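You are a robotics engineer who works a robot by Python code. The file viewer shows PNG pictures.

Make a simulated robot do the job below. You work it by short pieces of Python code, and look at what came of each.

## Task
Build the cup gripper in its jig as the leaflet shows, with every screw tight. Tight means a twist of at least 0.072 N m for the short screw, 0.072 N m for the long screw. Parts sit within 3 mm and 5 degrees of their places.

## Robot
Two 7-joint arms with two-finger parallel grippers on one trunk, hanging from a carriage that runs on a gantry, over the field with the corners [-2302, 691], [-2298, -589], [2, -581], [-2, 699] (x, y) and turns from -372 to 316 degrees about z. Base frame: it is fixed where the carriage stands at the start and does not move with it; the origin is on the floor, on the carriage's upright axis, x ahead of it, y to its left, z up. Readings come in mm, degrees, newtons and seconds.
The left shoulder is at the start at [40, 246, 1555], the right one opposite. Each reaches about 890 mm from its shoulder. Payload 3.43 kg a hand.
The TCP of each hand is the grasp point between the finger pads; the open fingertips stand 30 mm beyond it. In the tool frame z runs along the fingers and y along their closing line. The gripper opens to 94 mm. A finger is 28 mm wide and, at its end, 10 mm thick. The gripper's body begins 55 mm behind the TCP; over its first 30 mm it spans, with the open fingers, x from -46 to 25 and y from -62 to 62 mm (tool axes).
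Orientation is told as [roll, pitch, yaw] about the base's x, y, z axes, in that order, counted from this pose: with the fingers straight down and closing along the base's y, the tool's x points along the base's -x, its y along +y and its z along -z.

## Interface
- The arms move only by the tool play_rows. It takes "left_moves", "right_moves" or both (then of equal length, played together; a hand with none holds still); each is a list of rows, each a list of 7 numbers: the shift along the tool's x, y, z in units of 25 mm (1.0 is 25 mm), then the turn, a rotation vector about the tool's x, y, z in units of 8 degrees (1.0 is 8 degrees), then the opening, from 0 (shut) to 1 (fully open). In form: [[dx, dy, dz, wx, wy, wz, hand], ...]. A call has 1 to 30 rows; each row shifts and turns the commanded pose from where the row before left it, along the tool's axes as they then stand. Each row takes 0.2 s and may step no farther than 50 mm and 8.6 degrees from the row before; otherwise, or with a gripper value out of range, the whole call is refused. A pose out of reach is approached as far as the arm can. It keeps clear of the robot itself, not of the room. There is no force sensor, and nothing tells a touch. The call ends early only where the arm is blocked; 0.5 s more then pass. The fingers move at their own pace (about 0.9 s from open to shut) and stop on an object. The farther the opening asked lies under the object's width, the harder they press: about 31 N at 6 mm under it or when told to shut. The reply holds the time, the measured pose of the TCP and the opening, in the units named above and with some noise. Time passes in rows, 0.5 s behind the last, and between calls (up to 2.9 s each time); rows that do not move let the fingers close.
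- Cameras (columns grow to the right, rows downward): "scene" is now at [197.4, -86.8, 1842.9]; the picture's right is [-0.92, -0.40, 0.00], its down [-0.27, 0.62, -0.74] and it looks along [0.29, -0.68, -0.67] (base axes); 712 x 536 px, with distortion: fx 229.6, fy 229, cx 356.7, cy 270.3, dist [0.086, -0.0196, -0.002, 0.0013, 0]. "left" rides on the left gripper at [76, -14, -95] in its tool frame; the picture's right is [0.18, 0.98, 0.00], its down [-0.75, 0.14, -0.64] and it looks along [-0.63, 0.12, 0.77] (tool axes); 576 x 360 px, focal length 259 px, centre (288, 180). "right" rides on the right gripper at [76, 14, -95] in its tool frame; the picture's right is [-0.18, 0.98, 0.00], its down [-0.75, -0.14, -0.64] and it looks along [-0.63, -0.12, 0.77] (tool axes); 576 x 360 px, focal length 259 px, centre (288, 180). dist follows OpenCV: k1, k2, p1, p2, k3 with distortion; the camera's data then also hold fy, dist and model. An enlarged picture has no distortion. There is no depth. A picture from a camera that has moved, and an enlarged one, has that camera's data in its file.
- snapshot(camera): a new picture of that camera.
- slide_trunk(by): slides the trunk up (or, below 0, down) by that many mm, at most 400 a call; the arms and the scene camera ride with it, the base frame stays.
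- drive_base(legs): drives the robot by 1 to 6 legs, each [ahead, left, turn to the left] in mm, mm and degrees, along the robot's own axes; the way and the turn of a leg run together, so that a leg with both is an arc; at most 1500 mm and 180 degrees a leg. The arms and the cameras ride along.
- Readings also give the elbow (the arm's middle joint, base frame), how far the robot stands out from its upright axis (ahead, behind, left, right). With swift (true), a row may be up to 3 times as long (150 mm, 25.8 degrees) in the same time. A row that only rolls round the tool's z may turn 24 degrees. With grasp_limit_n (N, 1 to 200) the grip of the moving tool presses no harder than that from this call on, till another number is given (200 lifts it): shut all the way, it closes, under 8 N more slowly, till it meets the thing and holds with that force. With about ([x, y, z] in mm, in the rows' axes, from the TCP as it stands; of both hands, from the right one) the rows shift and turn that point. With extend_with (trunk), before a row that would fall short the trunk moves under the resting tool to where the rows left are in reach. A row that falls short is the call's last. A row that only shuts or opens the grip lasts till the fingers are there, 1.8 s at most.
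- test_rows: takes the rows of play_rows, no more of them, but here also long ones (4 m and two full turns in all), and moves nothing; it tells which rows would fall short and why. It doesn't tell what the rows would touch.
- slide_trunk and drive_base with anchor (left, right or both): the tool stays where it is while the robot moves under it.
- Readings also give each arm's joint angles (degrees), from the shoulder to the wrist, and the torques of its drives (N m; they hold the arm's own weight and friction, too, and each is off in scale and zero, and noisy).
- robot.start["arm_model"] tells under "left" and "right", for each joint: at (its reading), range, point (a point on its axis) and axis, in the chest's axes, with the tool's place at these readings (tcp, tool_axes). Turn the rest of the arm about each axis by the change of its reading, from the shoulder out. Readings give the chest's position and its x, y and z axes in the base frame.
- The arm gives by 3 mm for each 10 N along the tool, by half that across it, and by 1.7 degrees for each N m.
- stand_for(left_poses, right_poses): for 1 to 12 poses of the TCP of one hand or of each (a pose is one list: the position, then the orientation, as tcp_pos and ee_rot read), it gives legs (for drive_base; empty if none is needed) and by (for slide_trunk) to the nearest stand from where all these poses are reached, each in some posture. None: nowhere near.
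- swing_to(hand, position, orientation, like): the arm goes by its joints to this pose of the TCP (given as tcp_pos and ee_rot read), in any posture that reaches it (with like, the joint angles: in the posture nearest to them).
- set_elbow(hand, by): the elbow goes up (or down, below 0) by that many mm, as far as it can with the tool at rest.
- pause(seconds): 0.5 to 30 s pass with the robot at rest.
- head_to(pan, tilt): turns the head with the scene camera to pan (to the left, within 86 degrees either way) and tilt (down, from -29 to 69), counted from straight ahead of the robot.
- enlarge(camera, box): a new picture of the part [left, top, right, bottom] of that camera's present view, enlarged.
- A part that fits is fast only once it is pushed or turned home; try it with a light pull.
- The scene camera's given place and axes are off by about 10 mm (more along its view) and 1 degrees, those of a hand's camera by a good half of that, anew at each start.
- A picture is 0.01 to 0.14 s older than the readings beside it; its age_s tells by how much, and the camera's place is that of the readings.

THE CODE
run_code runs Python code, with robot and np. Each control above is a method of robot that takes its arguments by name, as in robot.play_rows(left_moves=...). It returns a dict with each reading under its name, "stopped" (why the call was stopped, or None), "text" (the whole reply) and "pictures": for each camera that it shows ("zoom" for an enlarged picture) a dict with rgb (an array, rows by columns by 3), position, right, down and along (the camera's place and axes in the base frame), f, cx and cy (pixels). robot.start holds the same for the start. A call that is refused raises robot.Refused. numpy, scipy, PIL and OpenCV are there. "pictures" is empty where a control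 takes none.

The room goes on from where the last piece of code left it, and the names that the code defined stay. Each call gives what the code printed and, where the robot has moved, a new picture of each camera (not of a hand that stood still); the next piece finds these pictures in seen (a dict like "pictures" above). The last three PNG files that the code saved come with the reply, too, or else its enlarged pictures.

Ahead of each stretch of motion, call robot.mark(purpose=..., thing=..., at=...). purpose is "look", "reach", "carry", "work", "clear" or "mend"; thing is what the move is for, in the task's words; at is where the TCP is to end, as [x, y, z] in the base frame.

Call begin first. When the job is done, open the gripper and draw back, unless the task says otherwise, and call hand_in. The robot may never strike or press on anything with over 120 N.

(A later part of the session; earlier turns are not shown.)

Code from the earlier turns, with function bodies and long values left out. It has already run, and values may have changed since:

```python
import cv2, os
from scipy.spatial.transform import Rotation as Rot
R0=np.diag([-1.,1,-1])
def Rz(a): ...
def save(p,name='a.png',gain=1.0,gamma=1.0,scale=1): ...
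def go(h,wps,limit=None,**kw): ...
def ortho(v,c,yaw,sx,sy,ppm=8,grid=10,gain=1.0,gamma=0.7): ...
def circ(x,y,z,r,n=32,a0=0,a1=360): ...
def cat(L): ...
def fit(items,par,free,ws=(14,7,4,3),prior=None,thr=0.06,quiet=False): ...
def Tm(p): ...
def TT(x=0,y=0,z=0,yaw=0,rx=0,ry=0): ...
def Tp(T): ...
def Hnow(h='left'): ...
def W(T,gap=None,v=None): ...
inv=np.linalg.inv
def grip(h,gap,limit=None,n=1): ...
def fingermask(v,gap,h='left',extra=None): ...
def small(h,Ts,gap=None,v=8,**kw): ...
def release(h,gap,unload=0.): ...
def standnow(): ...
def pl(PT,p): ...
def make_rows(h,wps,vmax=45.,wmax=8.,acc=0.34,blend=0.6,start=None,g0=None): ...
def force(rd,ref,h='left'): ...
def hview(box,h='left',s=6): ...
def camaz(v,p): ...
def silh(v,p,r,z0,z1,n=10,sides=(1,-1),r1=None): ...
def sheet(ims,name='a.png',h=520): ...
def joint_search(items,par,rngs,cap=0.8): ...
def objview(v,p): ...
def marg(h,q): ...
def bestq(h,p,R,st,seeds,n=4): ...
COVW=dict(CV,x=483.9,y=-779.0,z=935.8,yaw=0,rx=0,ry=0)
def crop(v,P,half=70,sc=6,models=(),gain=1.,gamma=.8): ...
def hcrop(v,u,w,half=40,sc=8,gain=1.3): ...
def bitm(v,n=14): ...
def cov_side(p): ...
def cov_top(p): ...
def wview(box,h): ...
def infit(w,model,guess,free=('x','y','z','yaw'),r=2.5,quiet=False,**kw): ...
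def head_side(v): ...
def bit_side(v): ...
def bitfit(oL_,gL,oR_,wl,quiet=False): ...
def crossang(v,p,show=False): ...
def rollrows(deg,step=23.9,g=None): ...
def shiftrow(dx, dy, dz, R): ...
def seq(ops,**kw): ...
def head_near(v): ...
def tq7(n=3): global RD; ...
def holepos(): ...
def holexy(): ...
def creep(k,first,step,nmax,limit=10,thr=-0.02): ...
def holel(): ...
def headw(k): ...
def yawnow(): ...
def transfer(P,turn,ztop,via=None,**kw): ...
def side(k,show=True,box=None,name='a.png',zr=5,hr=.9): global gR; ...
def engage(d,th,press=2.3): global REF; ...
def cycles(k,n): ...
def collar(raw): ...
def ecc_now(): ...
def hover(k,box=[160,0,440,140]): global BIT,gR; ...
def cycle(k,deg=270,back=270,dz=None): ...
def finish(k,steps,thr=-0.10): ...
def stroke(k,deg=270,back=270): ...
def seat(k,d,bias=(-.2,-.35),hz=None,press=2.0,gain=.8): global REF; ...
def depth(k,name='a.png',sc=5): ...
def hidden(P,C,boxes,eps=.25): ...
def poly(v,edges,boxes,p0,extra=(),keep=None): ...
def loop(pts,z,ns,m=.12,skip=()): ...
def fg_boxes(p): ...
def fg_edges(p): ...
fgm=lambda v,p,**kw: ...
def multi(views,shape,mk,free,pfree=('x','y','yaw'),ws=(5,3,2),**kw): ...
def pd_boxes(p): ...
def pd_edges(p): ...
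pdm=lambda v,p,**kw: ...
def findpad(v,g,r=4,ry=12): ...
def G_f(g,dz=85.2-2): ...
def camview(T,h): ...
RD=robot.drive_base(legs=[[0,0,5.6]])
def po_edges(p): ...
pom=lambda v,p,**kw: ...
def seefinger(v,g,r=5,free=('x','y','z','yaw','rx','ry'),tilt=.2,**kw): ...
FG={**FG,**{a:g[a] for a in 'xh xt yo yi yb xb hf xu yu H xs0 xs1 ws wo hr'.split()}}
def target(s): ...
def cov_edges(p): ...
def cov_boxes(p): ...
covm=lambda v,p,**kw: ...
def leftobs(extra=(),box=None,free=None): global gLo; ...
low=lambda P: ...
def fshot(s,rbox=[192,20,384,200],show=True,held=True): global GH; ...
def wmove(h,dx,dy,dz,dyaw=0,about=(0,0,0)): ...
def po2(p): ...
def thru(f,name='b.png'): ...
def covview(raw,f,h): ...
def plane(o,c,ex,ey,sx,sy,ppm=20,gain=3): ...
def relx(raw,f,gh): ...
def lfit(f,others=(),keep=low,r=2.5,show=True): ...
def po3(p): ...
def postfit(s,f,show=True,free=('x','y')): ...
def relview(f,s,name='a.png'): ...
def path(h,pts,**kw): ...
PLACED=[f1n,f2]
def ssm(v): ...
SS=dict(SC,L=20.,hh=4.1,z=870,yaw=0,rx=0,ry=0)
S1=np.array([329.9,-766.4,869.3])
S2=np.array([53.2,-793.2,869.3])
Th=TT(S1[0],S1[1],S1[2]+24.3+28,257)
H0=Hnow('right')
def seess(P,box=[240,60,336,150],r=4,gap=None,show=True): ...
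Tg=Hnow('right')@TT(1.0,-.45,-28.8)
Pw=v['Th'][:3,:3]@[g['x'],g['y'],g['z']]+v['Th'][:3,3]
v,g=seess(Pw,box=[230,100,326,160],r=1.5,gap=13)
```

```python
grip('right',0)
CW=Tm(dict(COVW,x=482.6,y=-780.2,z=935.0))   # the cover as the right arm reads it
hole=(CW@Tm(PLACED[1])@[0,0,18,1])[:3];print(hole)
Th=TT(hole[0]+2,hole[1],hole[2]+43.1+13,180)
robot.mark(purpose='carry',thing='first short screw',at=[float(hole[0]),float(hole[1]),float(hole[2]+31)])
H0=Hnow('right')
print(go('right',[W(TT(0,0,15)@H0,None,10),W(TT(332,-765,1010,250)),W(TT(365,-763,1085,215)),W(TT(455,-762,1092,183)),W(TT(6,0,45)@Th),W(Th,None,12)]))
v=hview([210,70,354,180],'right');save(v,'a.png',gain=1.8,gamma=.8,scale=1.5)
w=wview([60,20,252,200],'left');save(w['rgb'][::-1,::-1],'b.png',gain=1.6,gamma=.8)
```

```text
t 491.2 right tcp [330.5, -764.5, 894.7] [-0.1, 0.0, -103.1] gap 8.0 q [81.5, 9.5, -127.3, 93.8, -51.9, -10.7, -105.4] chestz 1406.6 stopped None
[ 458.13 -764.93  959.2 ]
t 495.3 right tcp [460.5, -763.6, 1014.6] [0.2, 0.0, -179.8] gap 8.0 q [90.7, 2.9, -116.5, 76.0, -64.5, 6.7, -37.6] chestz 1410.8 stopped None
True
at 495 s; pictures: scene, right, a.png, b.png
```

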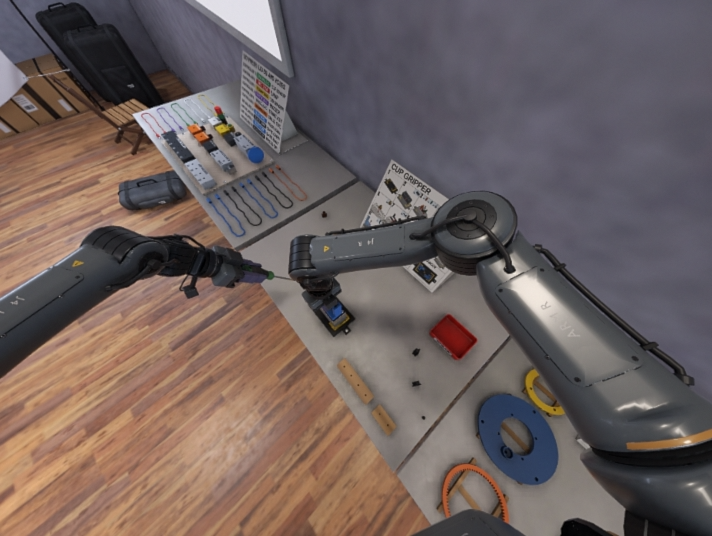

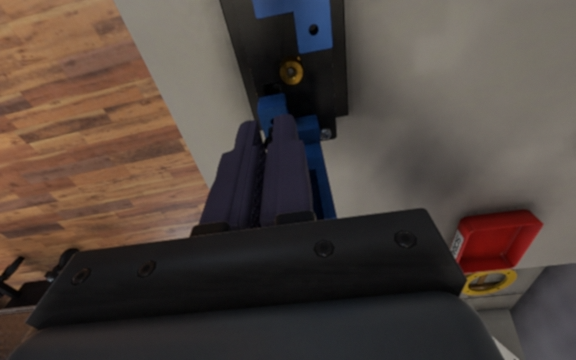

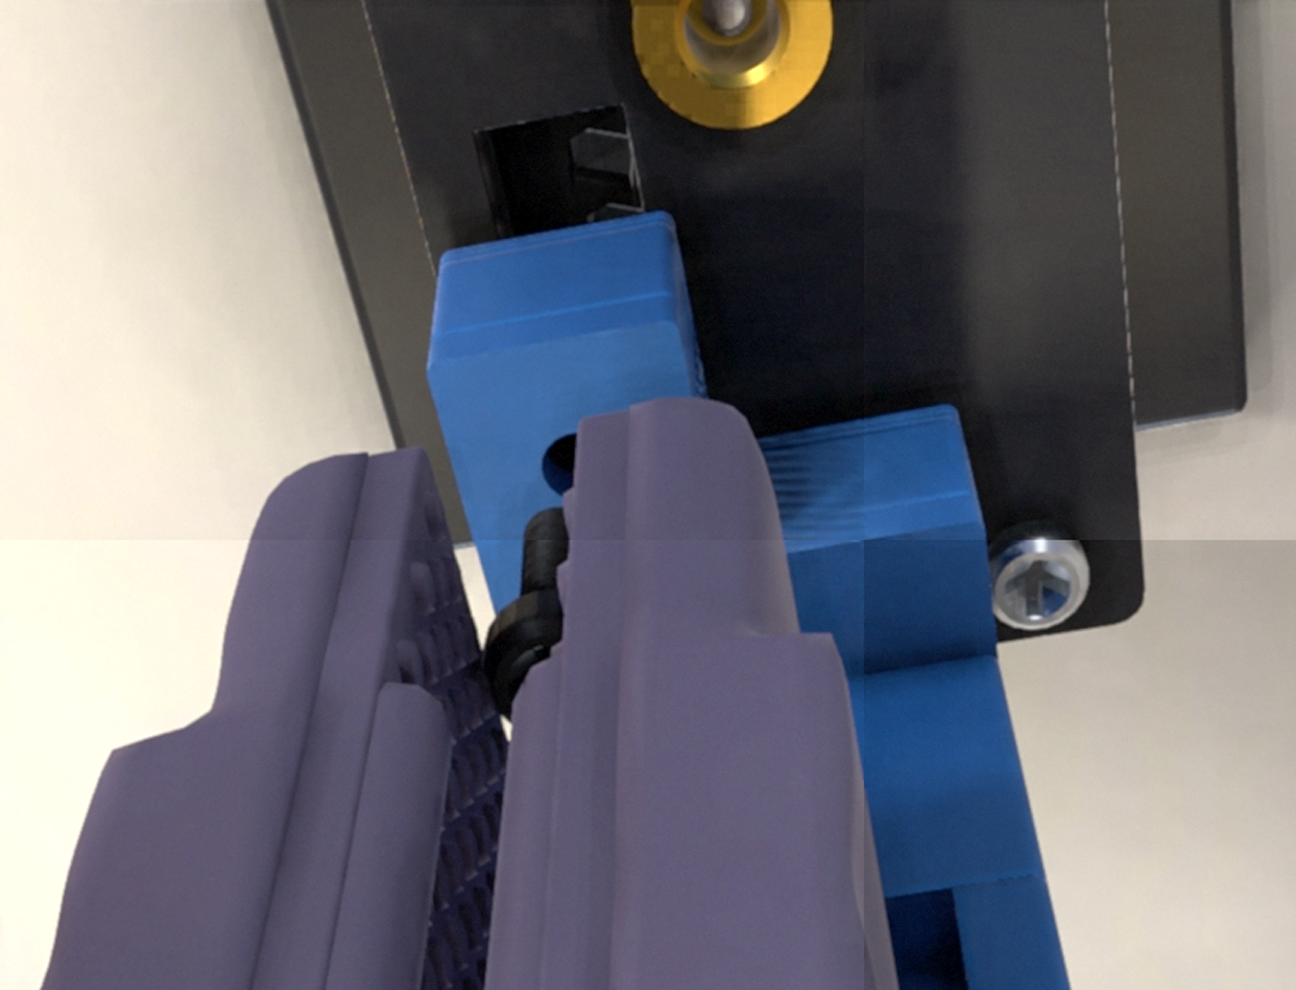

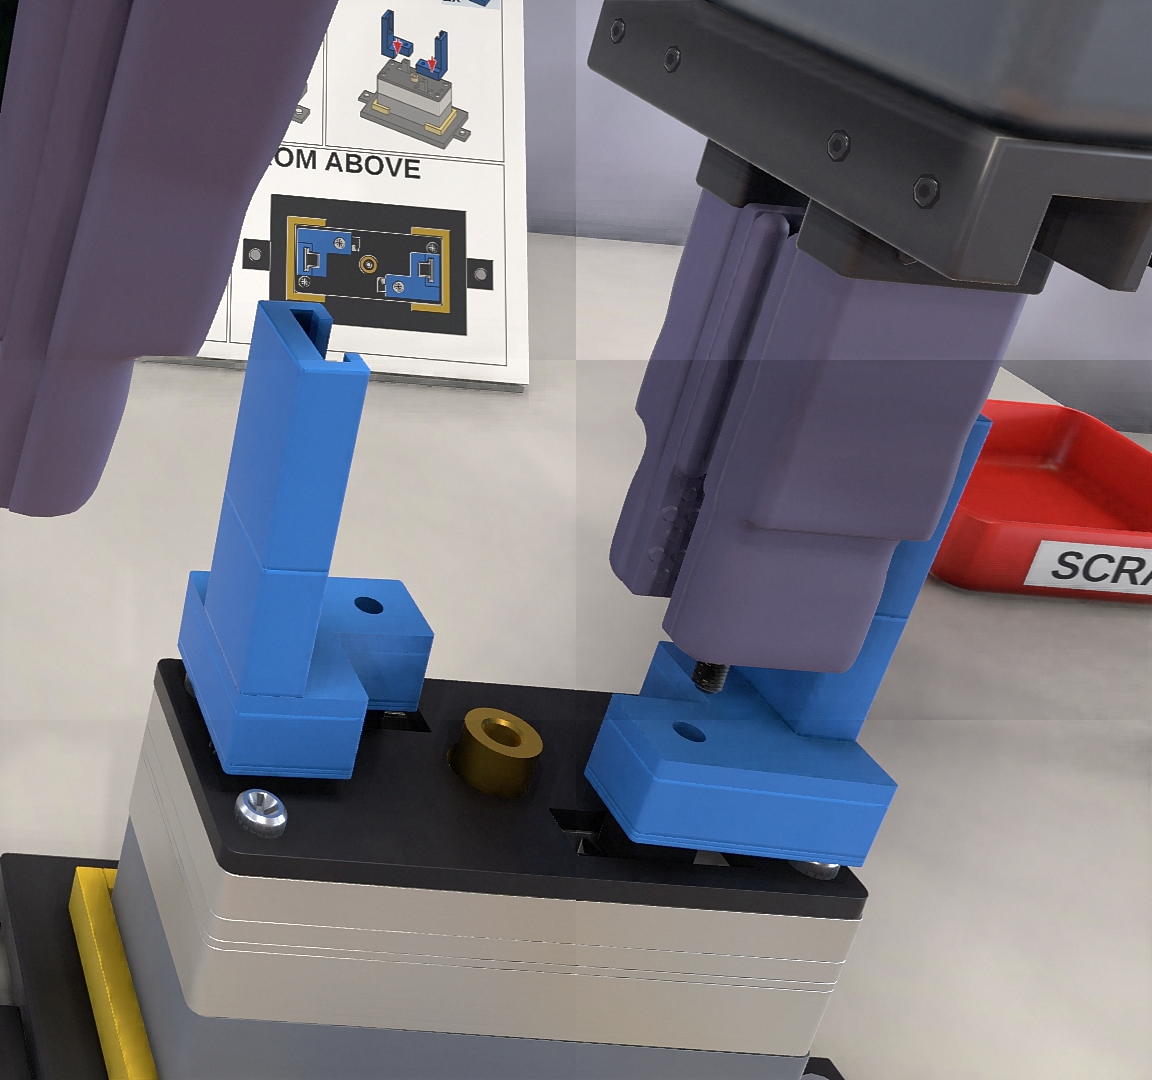

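```python
def purple(v,d=7):
    im=cv2.GaussianBlur(v['rgb'].astype(np.float32),(0,0),1.5)+1;r,g,b=im[...,0],im[...,1],im[...,2]
    m=((r/g>1.0)&(b/g>1.13)&(b/r<1.5)&(g>28)).astype(np.uint8);m=cv2.morphologyEx(m,cv2.MORPH_OPEN,np.ones((7,7)));m=cv2.morphologyEx(m,cv2.MORPH_CLOSE,np.ones((15,15)))
    return cv2.dilate(m,np.ones((d,d)))>0
def ss_held(v,head=True):
    def m(p):
        az,d=camaz(v,p);L=[silh(v,p,p['rs'],-p['hh']-5,-p['L']+1,12),circ(0,0,-p['L']+.25,p['rs']-.05,16,az-80,az+80)]
        if head: L+=[circ(0,0,-p['hh'],p['R'],12,az-85,az+85),silh(v,p,p['R'],-p['ch'],-p['hh'],3),circ(0,0,-p['ch'],p['R'],8,az+95,az+265)]
        return pl(cat(L),p)
    return m
GS=dict(SS,x=.6,y=0,z=-23.9)
def hshot(i,gs,refit=False,show=True,lbox=[60,20,252,140],rbox=[210,70,354,180]):
    """held screw against finger i's hole, in the finger's frame"""
    f=PLACED[i];v=hview(rbox,'right');pm=purple(v);v['mask']=pm|fingermask(v,9.5)
    vs=dict(v,mask=pm);vs.pop('_g',None)
    if refit:
        m=ss_held(vs);gs=joint_search([(vs,m)],gs,dict(x=(1.5,.25),y=(.6,.2),ry=(4,1)),cap=1.2);gs=fit([(vs,m)],gs,['x','y','rx','ry'],ws=(3,2),prior=dict(rx=1.5,ry=2))
    g0=dict(f,**Tp(inv(v['Th'])@CW@Tm(f)));m=fgm(v,g0,keep=lambda P:P[:,2]<30)
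    g=joint_search([(v,m)],g0,dict(x=(3,.4),y=(3,.4),z=(1.5,.75)));g=fit([(v,m)],g,['x','y','z','yaw'],ws=(4,3,2),prior=dict(z=1.,yaw=.5),quiet=True)
    oR=objview(vs,g);oR.pop('_g',None);s0=dict(gs,**Tp(inv(Tm(g))@Tm(gs)))
    oC,cm=leftobs([(Tm(x),fg_boxes(x)) for x in PLACED]);oC['mask']=purple(oC);mL=fgm(oC,f,keep=low,extra=[(Tm(x),fg_boxes(x)) for j,x in enumerate(PLACED) if j!=i])
    fL=fit([(oC,mL)],f,['x','y','z','yaw','rx','ry'],ws=(4,3,2),prior=dict(z=.2,rx=.5,ry=.5,yaw=.5,y=.5),quiet=True);oL=objview(oC,fL);oL.pop('_g',None)
    mR_,mL_=ss_held(oR),ss_held(oL,False);s1=joint_search([(oR,mR_),(oL,mL_)],s0,dict(x=(.8,.2),y=(.6,.2),z=(1.5,.3)),cap=1.2)
    s1=fit([(oR,mR_),(oL,mL_)],s1,['x','y','z'],ws=(2,2),prior=dict(z=1.5,x=2,y=2),quiet=True)
    tip0=(Tm(s0)@[0,0,-gs['L'],1])[:3]-[0,0,18];tip=(Tm(s1)@[0,0,-gs['L'],1])[:3]-[0,0,18]
    print('   tip - hole (finger frame): right only',tip0.round(2),'both',tip.round(2),'tilt %.1f %.1f'%(s1['rx'],s1['ry']),'finger',[round(fL[a],2) for a in ('x','y','z','rx','ry')])
    hm=circ(0,0,18,FG['hr'],20)
    if show: sheet([crop(oR,[0,0,22],110,3,[mR_(s1),hm,pl(fg_edges(f),dict(x=0,y=0,z=0))],gain=2.),crop(oL,[0,0,22],80,4,[mL_(s1),hm],gain=2.)[::-1,::-1]],'a.png',h=660)
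    return gs,tip,Rz(f['yaw'])@Rot.from_euler('xy',[f['rx'],f['ry']],degrees=True).as_matrix(),fL
GS,tip,RF,fL=hshot(1,GS,refit=True)
```

```text
fit: n 27 of 66 inl 26 med 0.18 x=0.64(0.07) y=0.33(0.08) rx=-1.36(0.33) ry=-0.76(0.30)
   tip - hole (finger frame): right only [ 1.09  1.08 11.51] both [ 0.89  1.13 11.17] tilt -0.5 -3.1 finger [-23.65, 15.48, 6.21, 0.62, -2.4]
at 495 s; pictures: a.png
```

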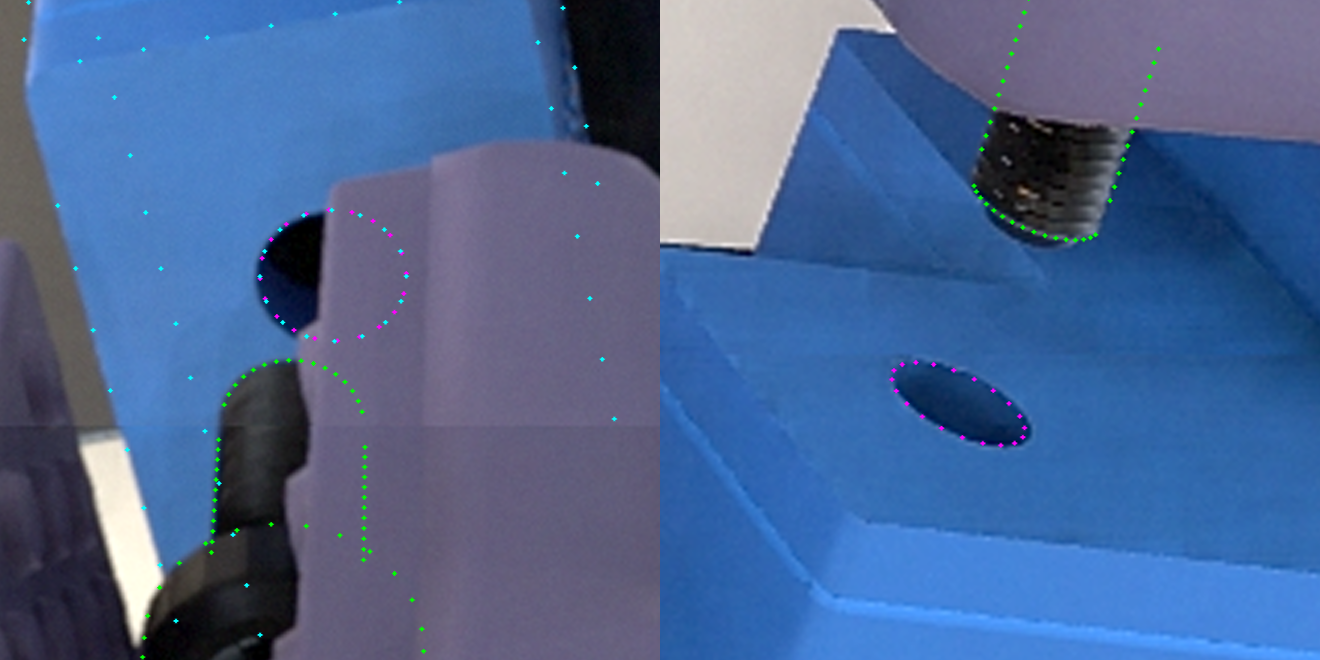

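```python
e=RF@tip
small('right',[wmove('right',-.8*e[0],-.8*e[1],-4),wmove('right',-.8*e[0],-.8*e[1],-(e[2]-3.2))],v=4)
GS,tip,RF,fL=hshot(1,GS)
```

```text
t 496.3 right tcp [460.3, -764.7, 1007.0] [0.2, 0.0, -179.8] gap 8.0 q [89.9, 2.8, -116.9, 75.4, -63.9, 6.4, -38.0] chestz 1410.8 stopped None
   tip - hole (finger frame): right only [ 0.46 -0.18  4.64] both [ 0.17 -0.09  4.03] tilt -0.6 -3.2 finger [-23.69, 15.53, 6.2, 0.66, -2.52]
at 496 s; pictures: scene, right, a.png
```

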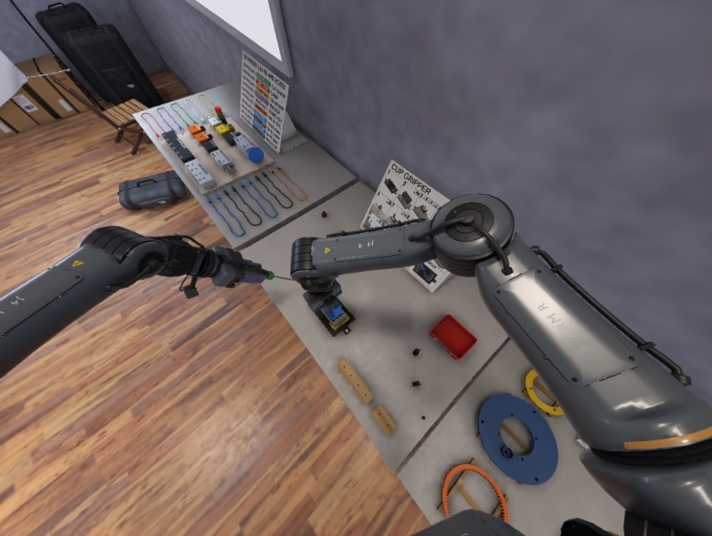

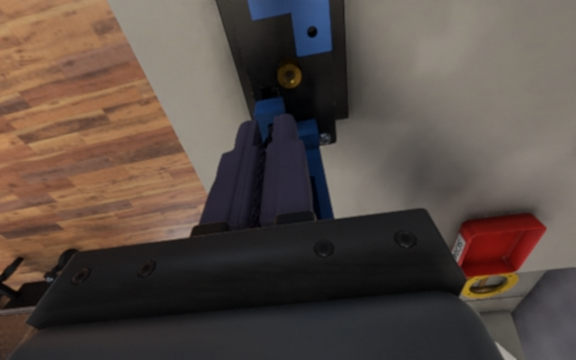

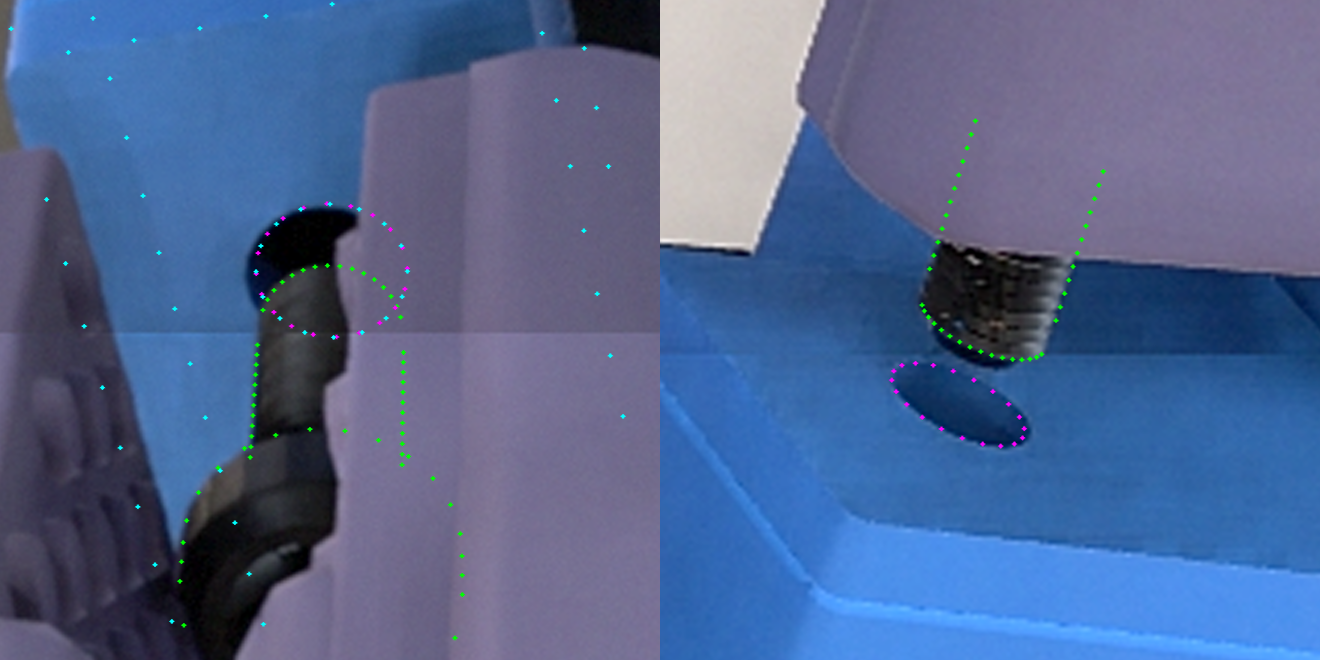

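```python
REF=RD
small('right',[wmove('right',0,.25,-6.3)],v=3)
print('F',force(RD,REF,'right'))
GS,tip,RF,fL=hshot(1,GS)
```

```text
t 497.5 right tcp [459.8, -765.6, 1001.7] [0.2, 0.0, -179.8] gap 8.0 q [89.3, 2.6, -117.2, 75.0, -63.5, 6.0, -38.1] chestz 1410.8 stopped None
F [0.05 0.07 0.4 ]
   tip - hole (finger frame): right only [-0.67  0.02 -1.93] both [ 0.15  0.07 -0.2 ] tilt -0.7 -3.2 finger [-23.74, 15.51, 6.21, 0.64, -2.5]
at 498 s; pictures: scene, right, a.png
```

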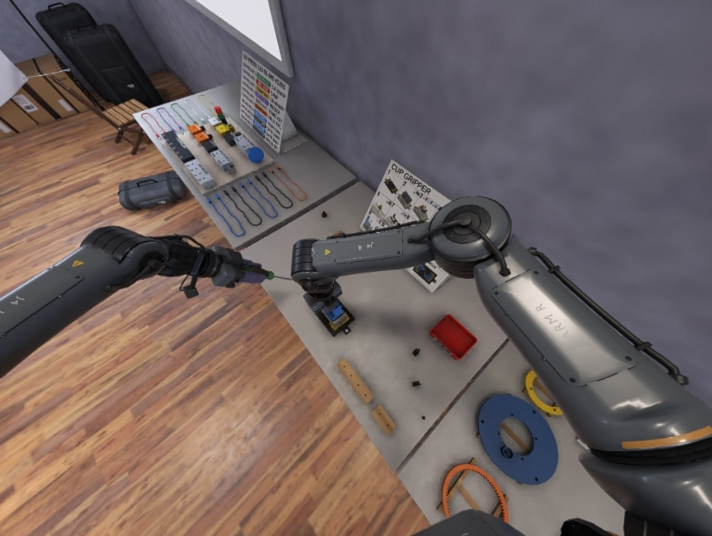

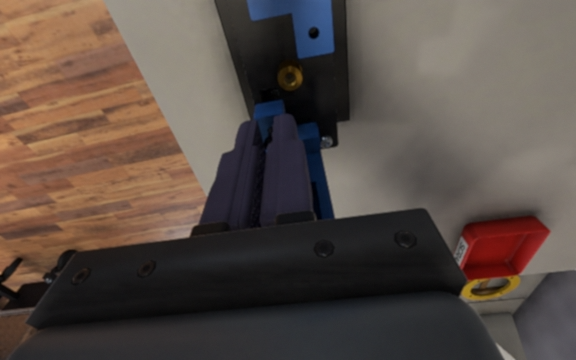

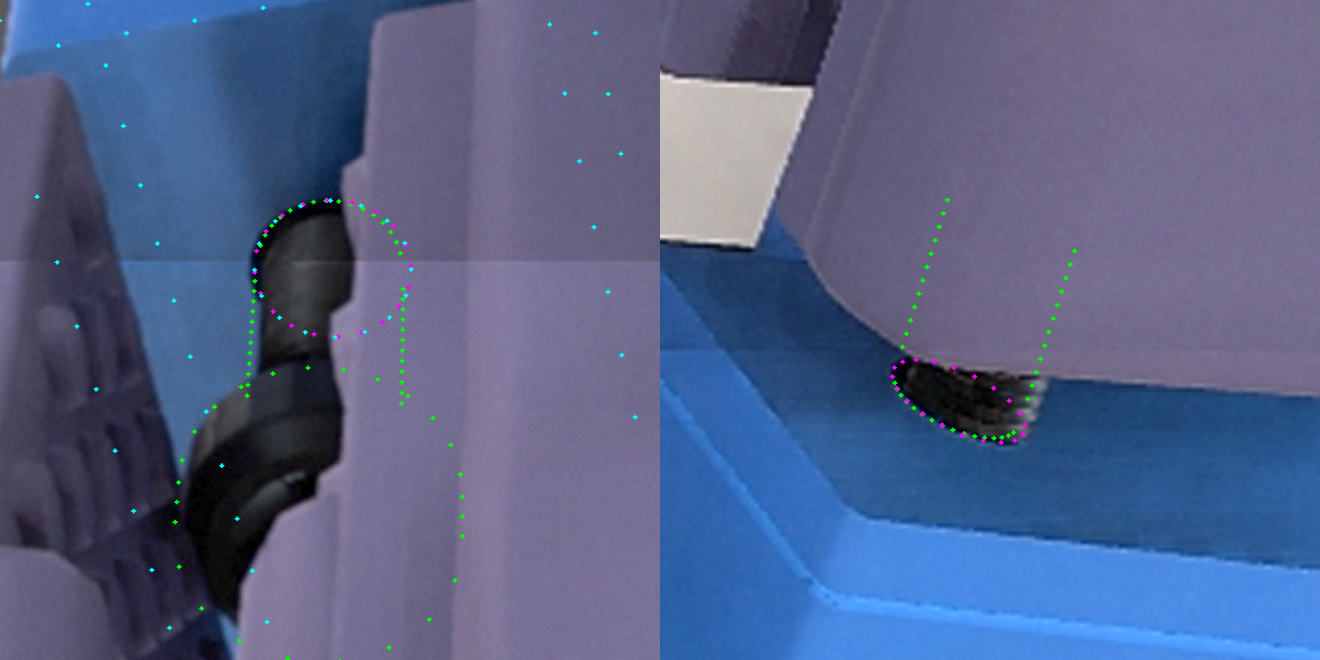

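```python
small('right',[wmove('right',.45,.3,-3),wmove('right',.55,.3,-9.3)],v=3,grasp_limit_n=10)
print('F',force(RD,REF,'right'))
v=hview([230,90,326,170],'right');w=wview([90,40,186,120],'left')
sheet([np.clip(255*(v['rgb']/255*2.2)**.8,0,255).astype(np.uint8),np.clip(255*(w['rgb'][::-1,::-1]/255*2)**.8,0,255).astype(np.uint8)],'a.png',h=640)
vs=dict(v,mask=purple(v));m=ss_held(vs);g2=fit([(vs,m)],dict(GS,L=12),['x','y'],ws=(4,2));print(GS['x'],GS['y'])
```

```text
t 498.8 right tcp [462.8, -764.1, 992.5] [0.2, 0.0, -179.8] gap 8.5 q [88.2, 2.0, -117.9, 73.3, -62.8, 5.9, -38.9] chestz 1410.8 stopped None
F [ 0.45  0.23 -1.05]
fit: n 8 of 66 inl 8 med 0.46 x=0.66(0.11) y=0.34(0.07)
0.6421527299572345 0.33319076242979456
at 499 s; pictures: scene, right, a.png
```

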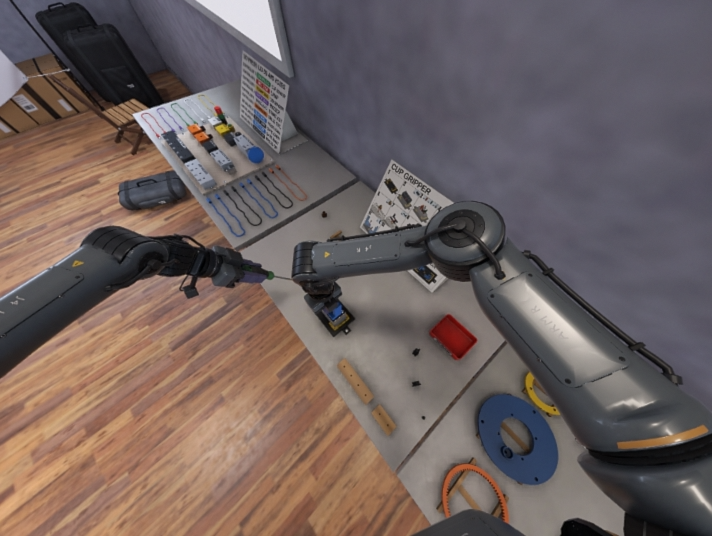

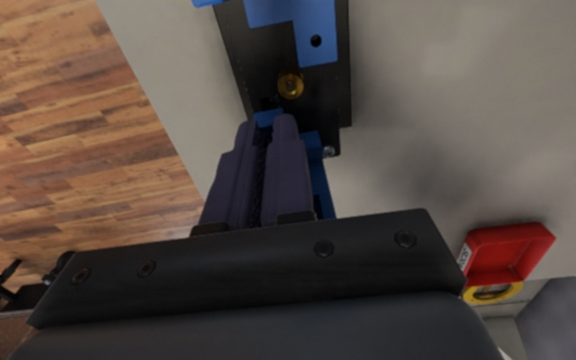

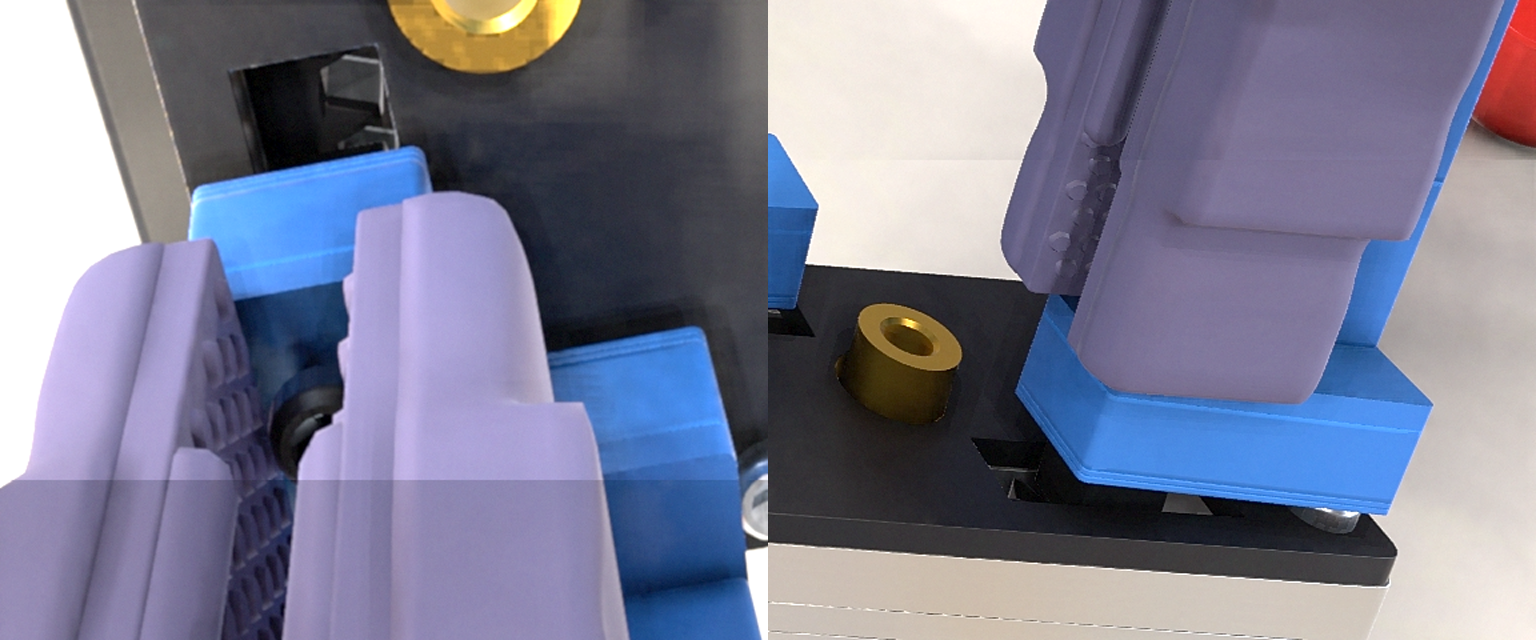

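```python
robot.mark(purpose='clear',thing='first short screw',at=[464,-764,1070])
release('right',17)
H0=Hnow('right');Th=TT(S2[0],S2[1],870+23.6+28,118)
wps=[W(TT(1,0,15)@H0,17,8),W(TT(3,0,78)@H0,20,20),W(TT(430,-766,1082,172),20),W(TT(120,-790,1010,125),20),W(TT(3,0,25)@Th,20),W(Th,20,15)]
rows,poses=make_rows('right',wps);print(len(rows),robot.test_rows(right_moves=rows)['text'][:600])
for z in (921,893):
    q=bestq('right',[S2[0],S2[1],z],Th[:3,:3]@R0,standnow(),[np.array([80,30,-125,130,-60,-35,45.])],0);print(z,None if q is None else (marg('right',q),q.round(0)))
v=hview([230,90,326,170],'right');save(v,'a.png',gain=2.2,gamma=.8,scale=1.3)
```

```text
t 499.5 right tcp [462.7, -764.0, 992.4] [0.2, 0.0, -179.8] gap 17.5 q [88.2, 2.0, -117.9, 73.3, -62.8, 5.9, -38.9] chestz 1410.8 stopped None
19 every row is in reach
921 (np.float64(10.006980051166863), array([  49.,   45., -110.,  134.,  -73.,  -55.,   36.]))
893 (np.float64(15.244916610776528), array([ 34.,  49., -97., 129., -68., -59.,  20.]))
at 500 s; pictures: scene, right, a.png
```

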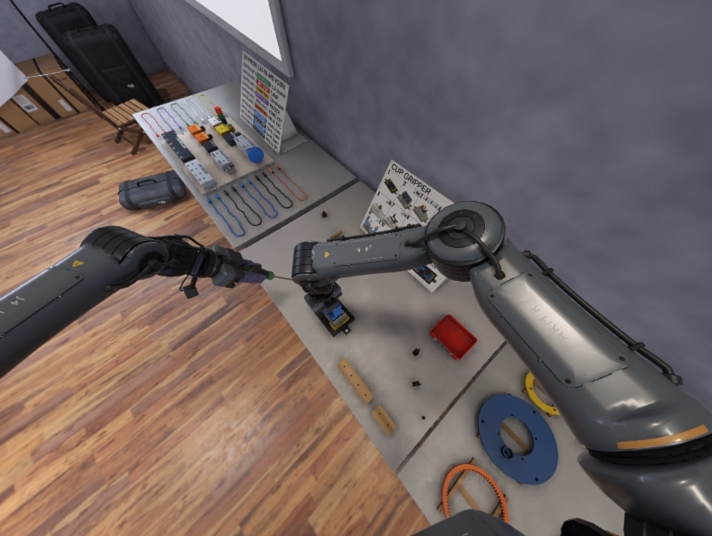

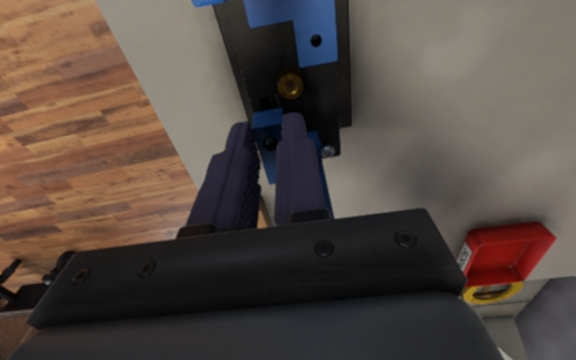

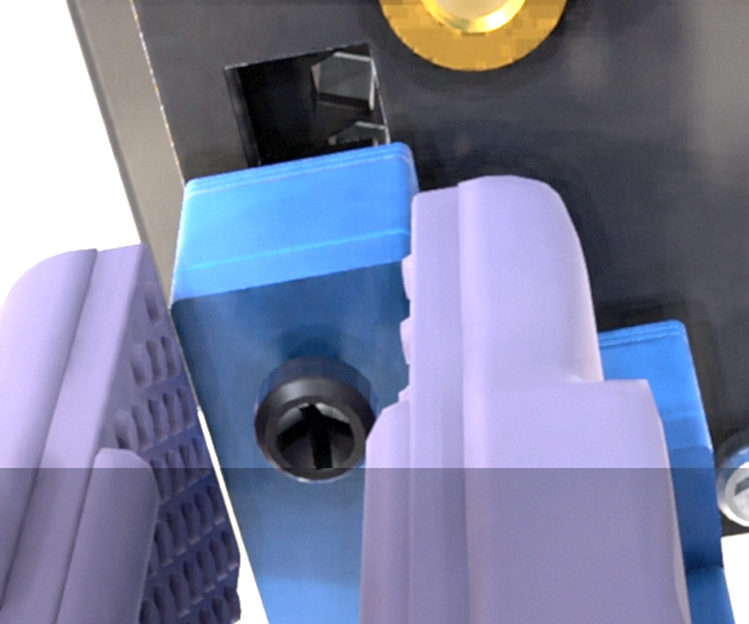

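```python
robot.mark(purpose='reach',thing='second short screw',at=[float(S2[0]),float(S2[1]),893.6])
print(go('right',wps))
S2[2]=869.5;v,g=seess(S2)
oC,cm=leftobs([(Tm(x),fg_boxes(x)) for x in PLACED]);save(oC['rgb'][::-1,::-1][300:1000],'b.png',gain=1.6,gamma=.8)
```

```text
t 503.8 right tcp [51.9, -793.8, 921.3] [0.0, 0.2, 118.0] gap 20.1 q [62.6, 37.8, -126.2, 135.2, -63.9, -52.3, 42.1] chestz 1408.3 stopped None
True
fit: n 34 of 74 inl 34 med 0.27 x=0.33(0.03) y=-1.14(0.03)
   z -50.99 world [  53.3 -793.   869.5]
at 504 s; pictures: scene, right, a.png, b.png
```

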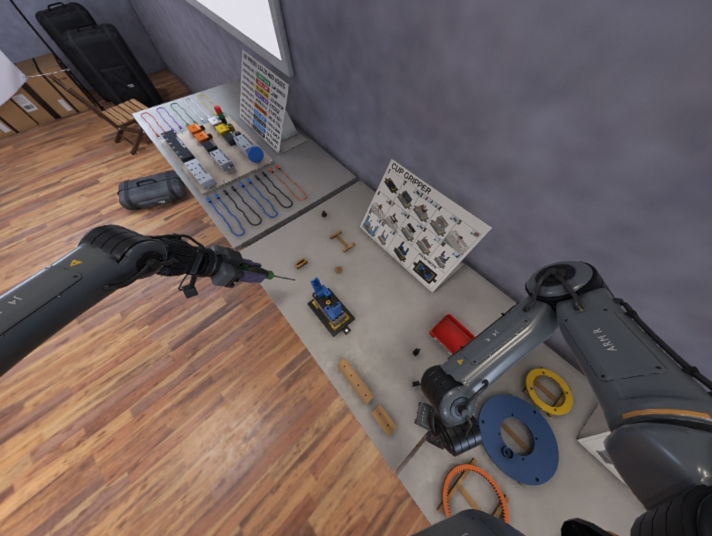

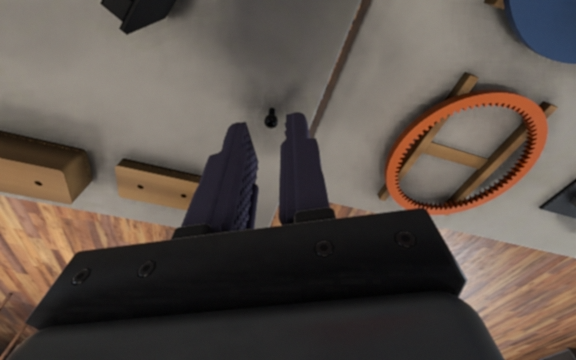

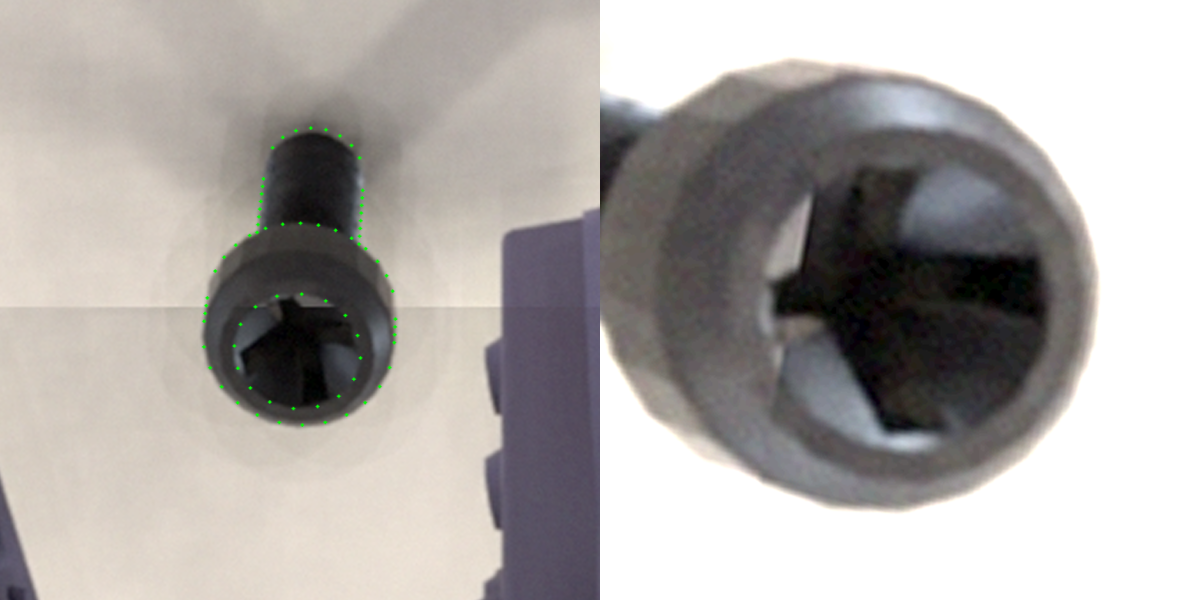

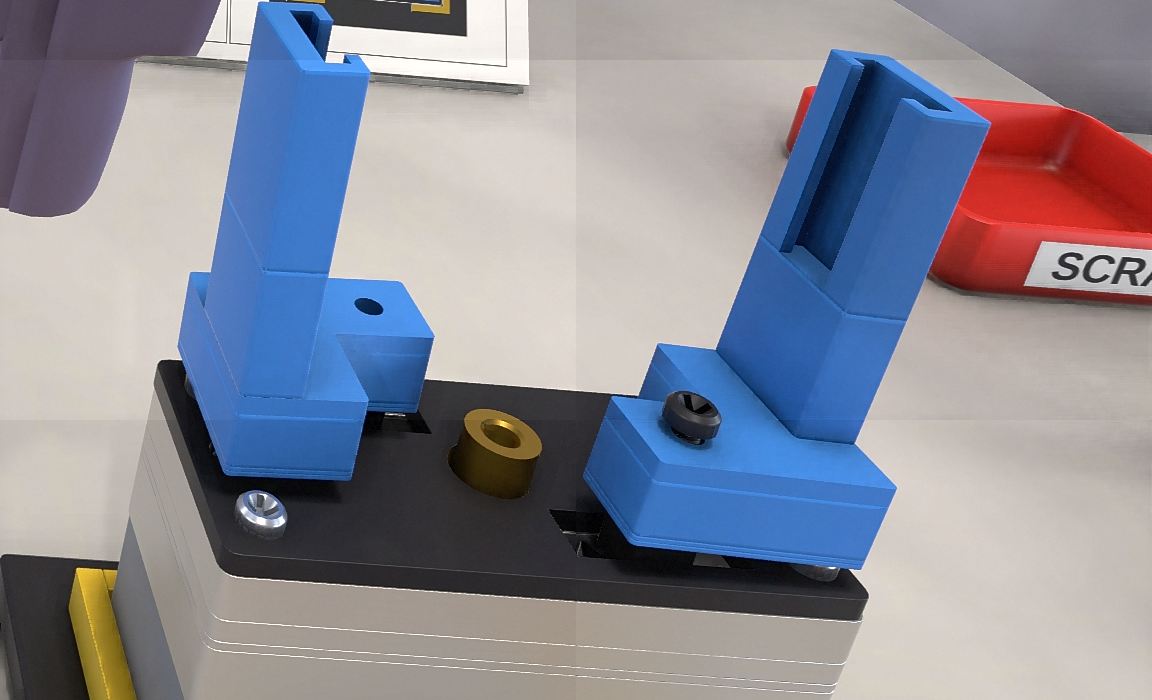

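```python
Pw=v['Th'][:3,:3]@[g['x'],g['y'],g['z']]+v['Th'][:3,3]
Tg=Hnow('right')@TT(.5,-1.05,-26.8,1)
small('right',[TT(0,0,14)@Tg,Tg],gap=15,v=8)
v,g=seess(Pw,box=[230,100,326,160],r=2.5,gap=15)
```

```text
t 505.4 right tcp [55.3, -791.4, 893.8] [0.1, 0.2, 119.0] gap 20.1 q [57.4, 40.0, -123.6, 130.1, -58.8, -53.4, 31.4] chestz 1408.2 stopped None
fit: n 21 of 74 inl 21 med 0.31 x=1.23(0.04) y=1.18(0.04)
   z -25.31 world [  53.9 -792.4  869.5]
at 505 s; pictures: scene, right, a.png
```

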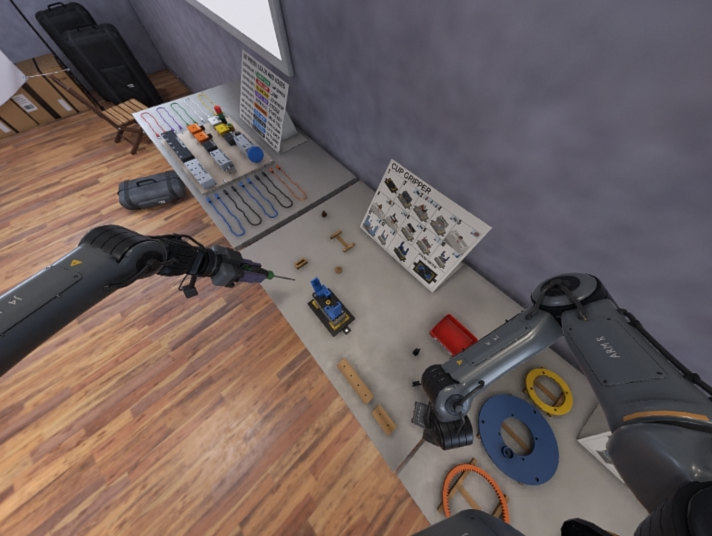

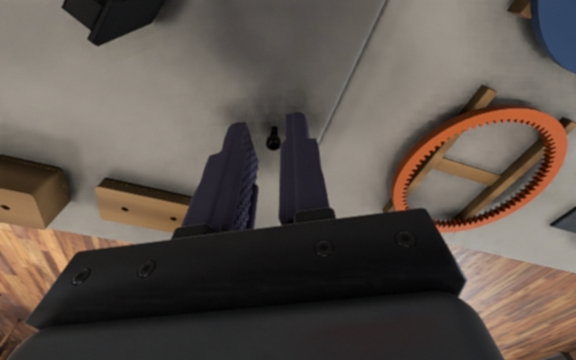

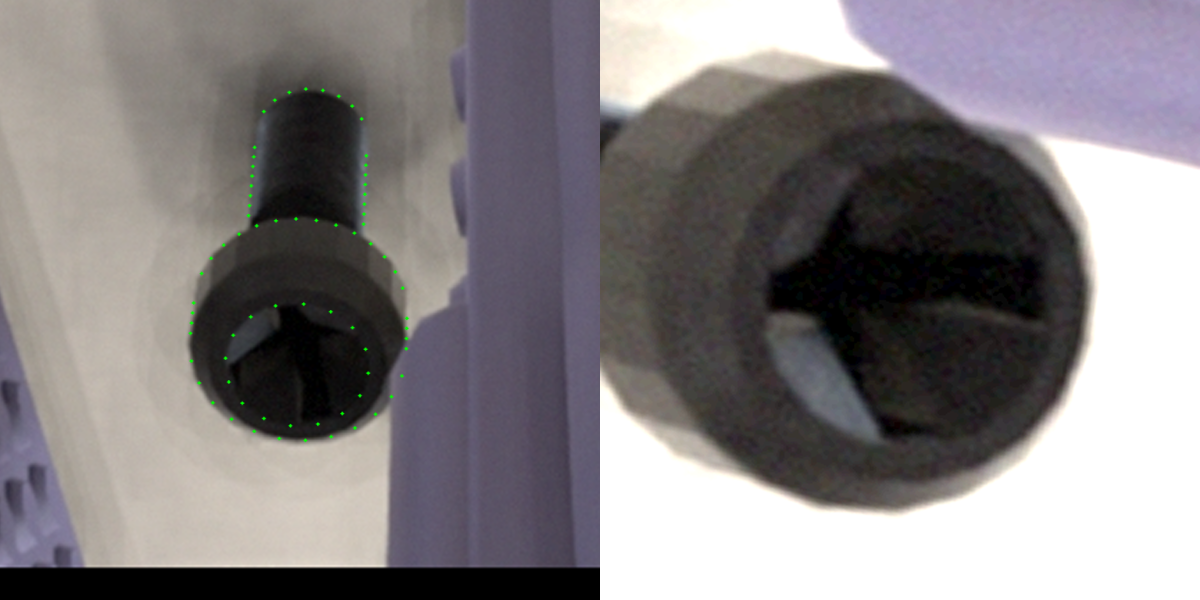

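```python
Pw=v['Th'][:3,:3]@[g['x'],g['y'],g['z']]+v['Th'][:3,3]
small('right',[Hnow('right')@TT(.9,.85,-.8)],gap=13,v=3,grasp_limit_n=200)
v,g=seess(Pw,box=[230,100,326,160],r=2,gap=13)
```

```text
t 505.9 right tcp [53.6, -791.4, 894.8] [0.1, 0.2, 118.9] gap 13.4 q [57.3, 40.1, -123.7, 130.2, -58.6, -53.7, 31.3] chestz 1408.2 stopped None
fit: n 24 of 74 inl 24 med 0.32 x=-0.16(0.04) y=0.26(0.04)
   z -24.27 world [  53.2 -792.6  869.5]
at 506 s; pictures: scene, right, a.png
```

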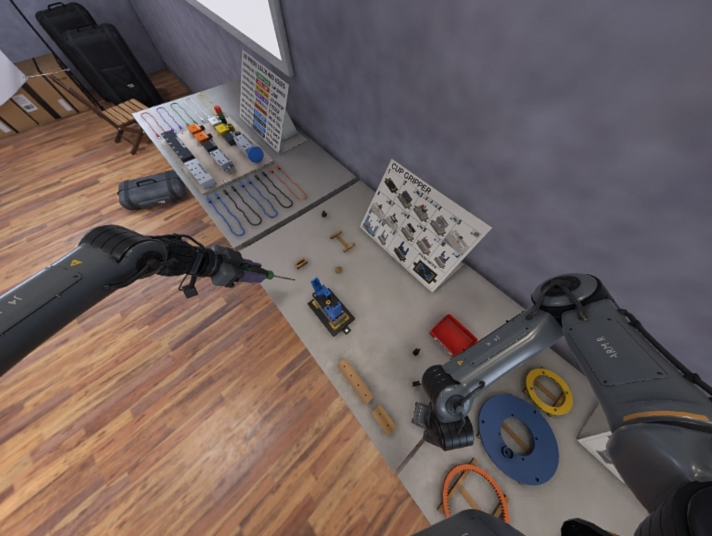

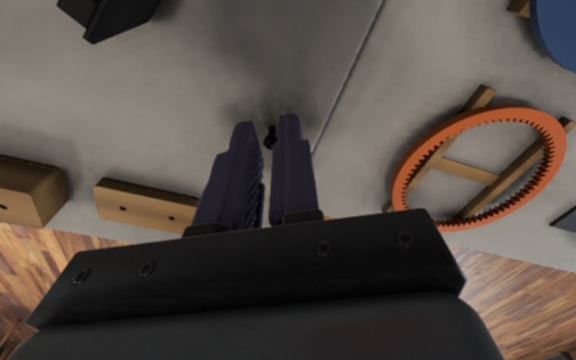

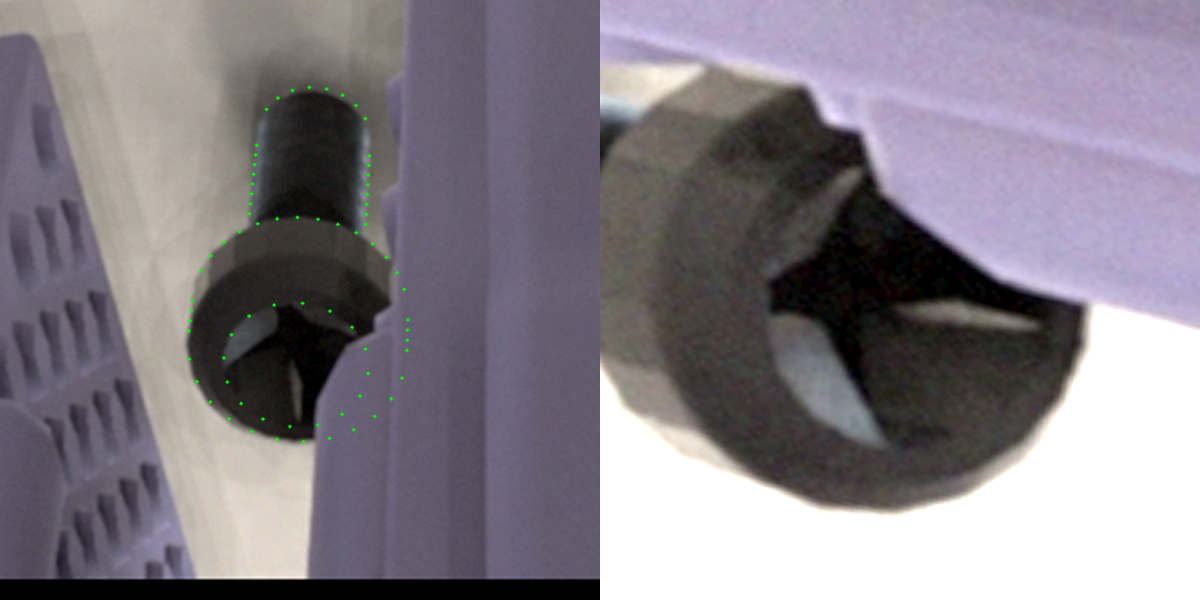

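```python
grip('right',0)
CW=Tm(dict(COVW,x=482.4,y=-781.0,z=935.2))
hole=(CW@Tm(PLACED[0])@[0,0,18,1])[:3];print(hole)
Th=TT(hole[0]-1.5,hole[1],hole[2]+43.4+13,180)
robot.mark(purpose='carry',thing='second short screw',at=[float(hole[0]),float(hole[1]),float(hole[2]+33)])
H0=Hnow('right')
print(go('right',[W(TT(0,0,15)@H0,None,10),W(TT(62,-792,950,121)),W(TT(200,-792,1040,145)),W(TT(380,-794,1090,172)),W(TT(490,-796,1090,180)),W(TT(-6,0,45)@Th),W(Th,None,12)]))
GS=dict(SS,x=-.16,y=.1,z=-24.2)
GS,tip,RF,fL=hshot(0,GS,refit=True,lbox=[60,30,252,150])
```

```text
t 506.5 right tcp [53.5, -791.3, 894.8] [0.1, 0.2, 118.9] gap 8.1 q [57.2, 40.1, -123.7, 130.2, -58.6, -53.7, 31.3] chestz 1408.2 stopped None
[ 505.95 -796.78  959.59]
t 510.9 right tcp [506.1, -795.6, 1016.6] [0.1, 0.0, 179.9] gap 8.0 q [90.7, -0.2, -119.3, 62.5, -63.8, 13.6, -46.2] chestz 1406.8 stopped None
True
fit: n 21 of 66 inl 21 med 0.11 x=-0.38(0.07) y=0.20(0.05) rx=-0.05(0.34) ry=-1.18(0.30)
   tip - hole (finger frame): right only [ 1.72  1.48 11.89] both [ 1.95  1.39 11.37] tilt -1.2 1.5 finger [22.63, -16.21, 6.45, 1.23, -2.69]
at 511 s; pictures: scene, right, a.png
```

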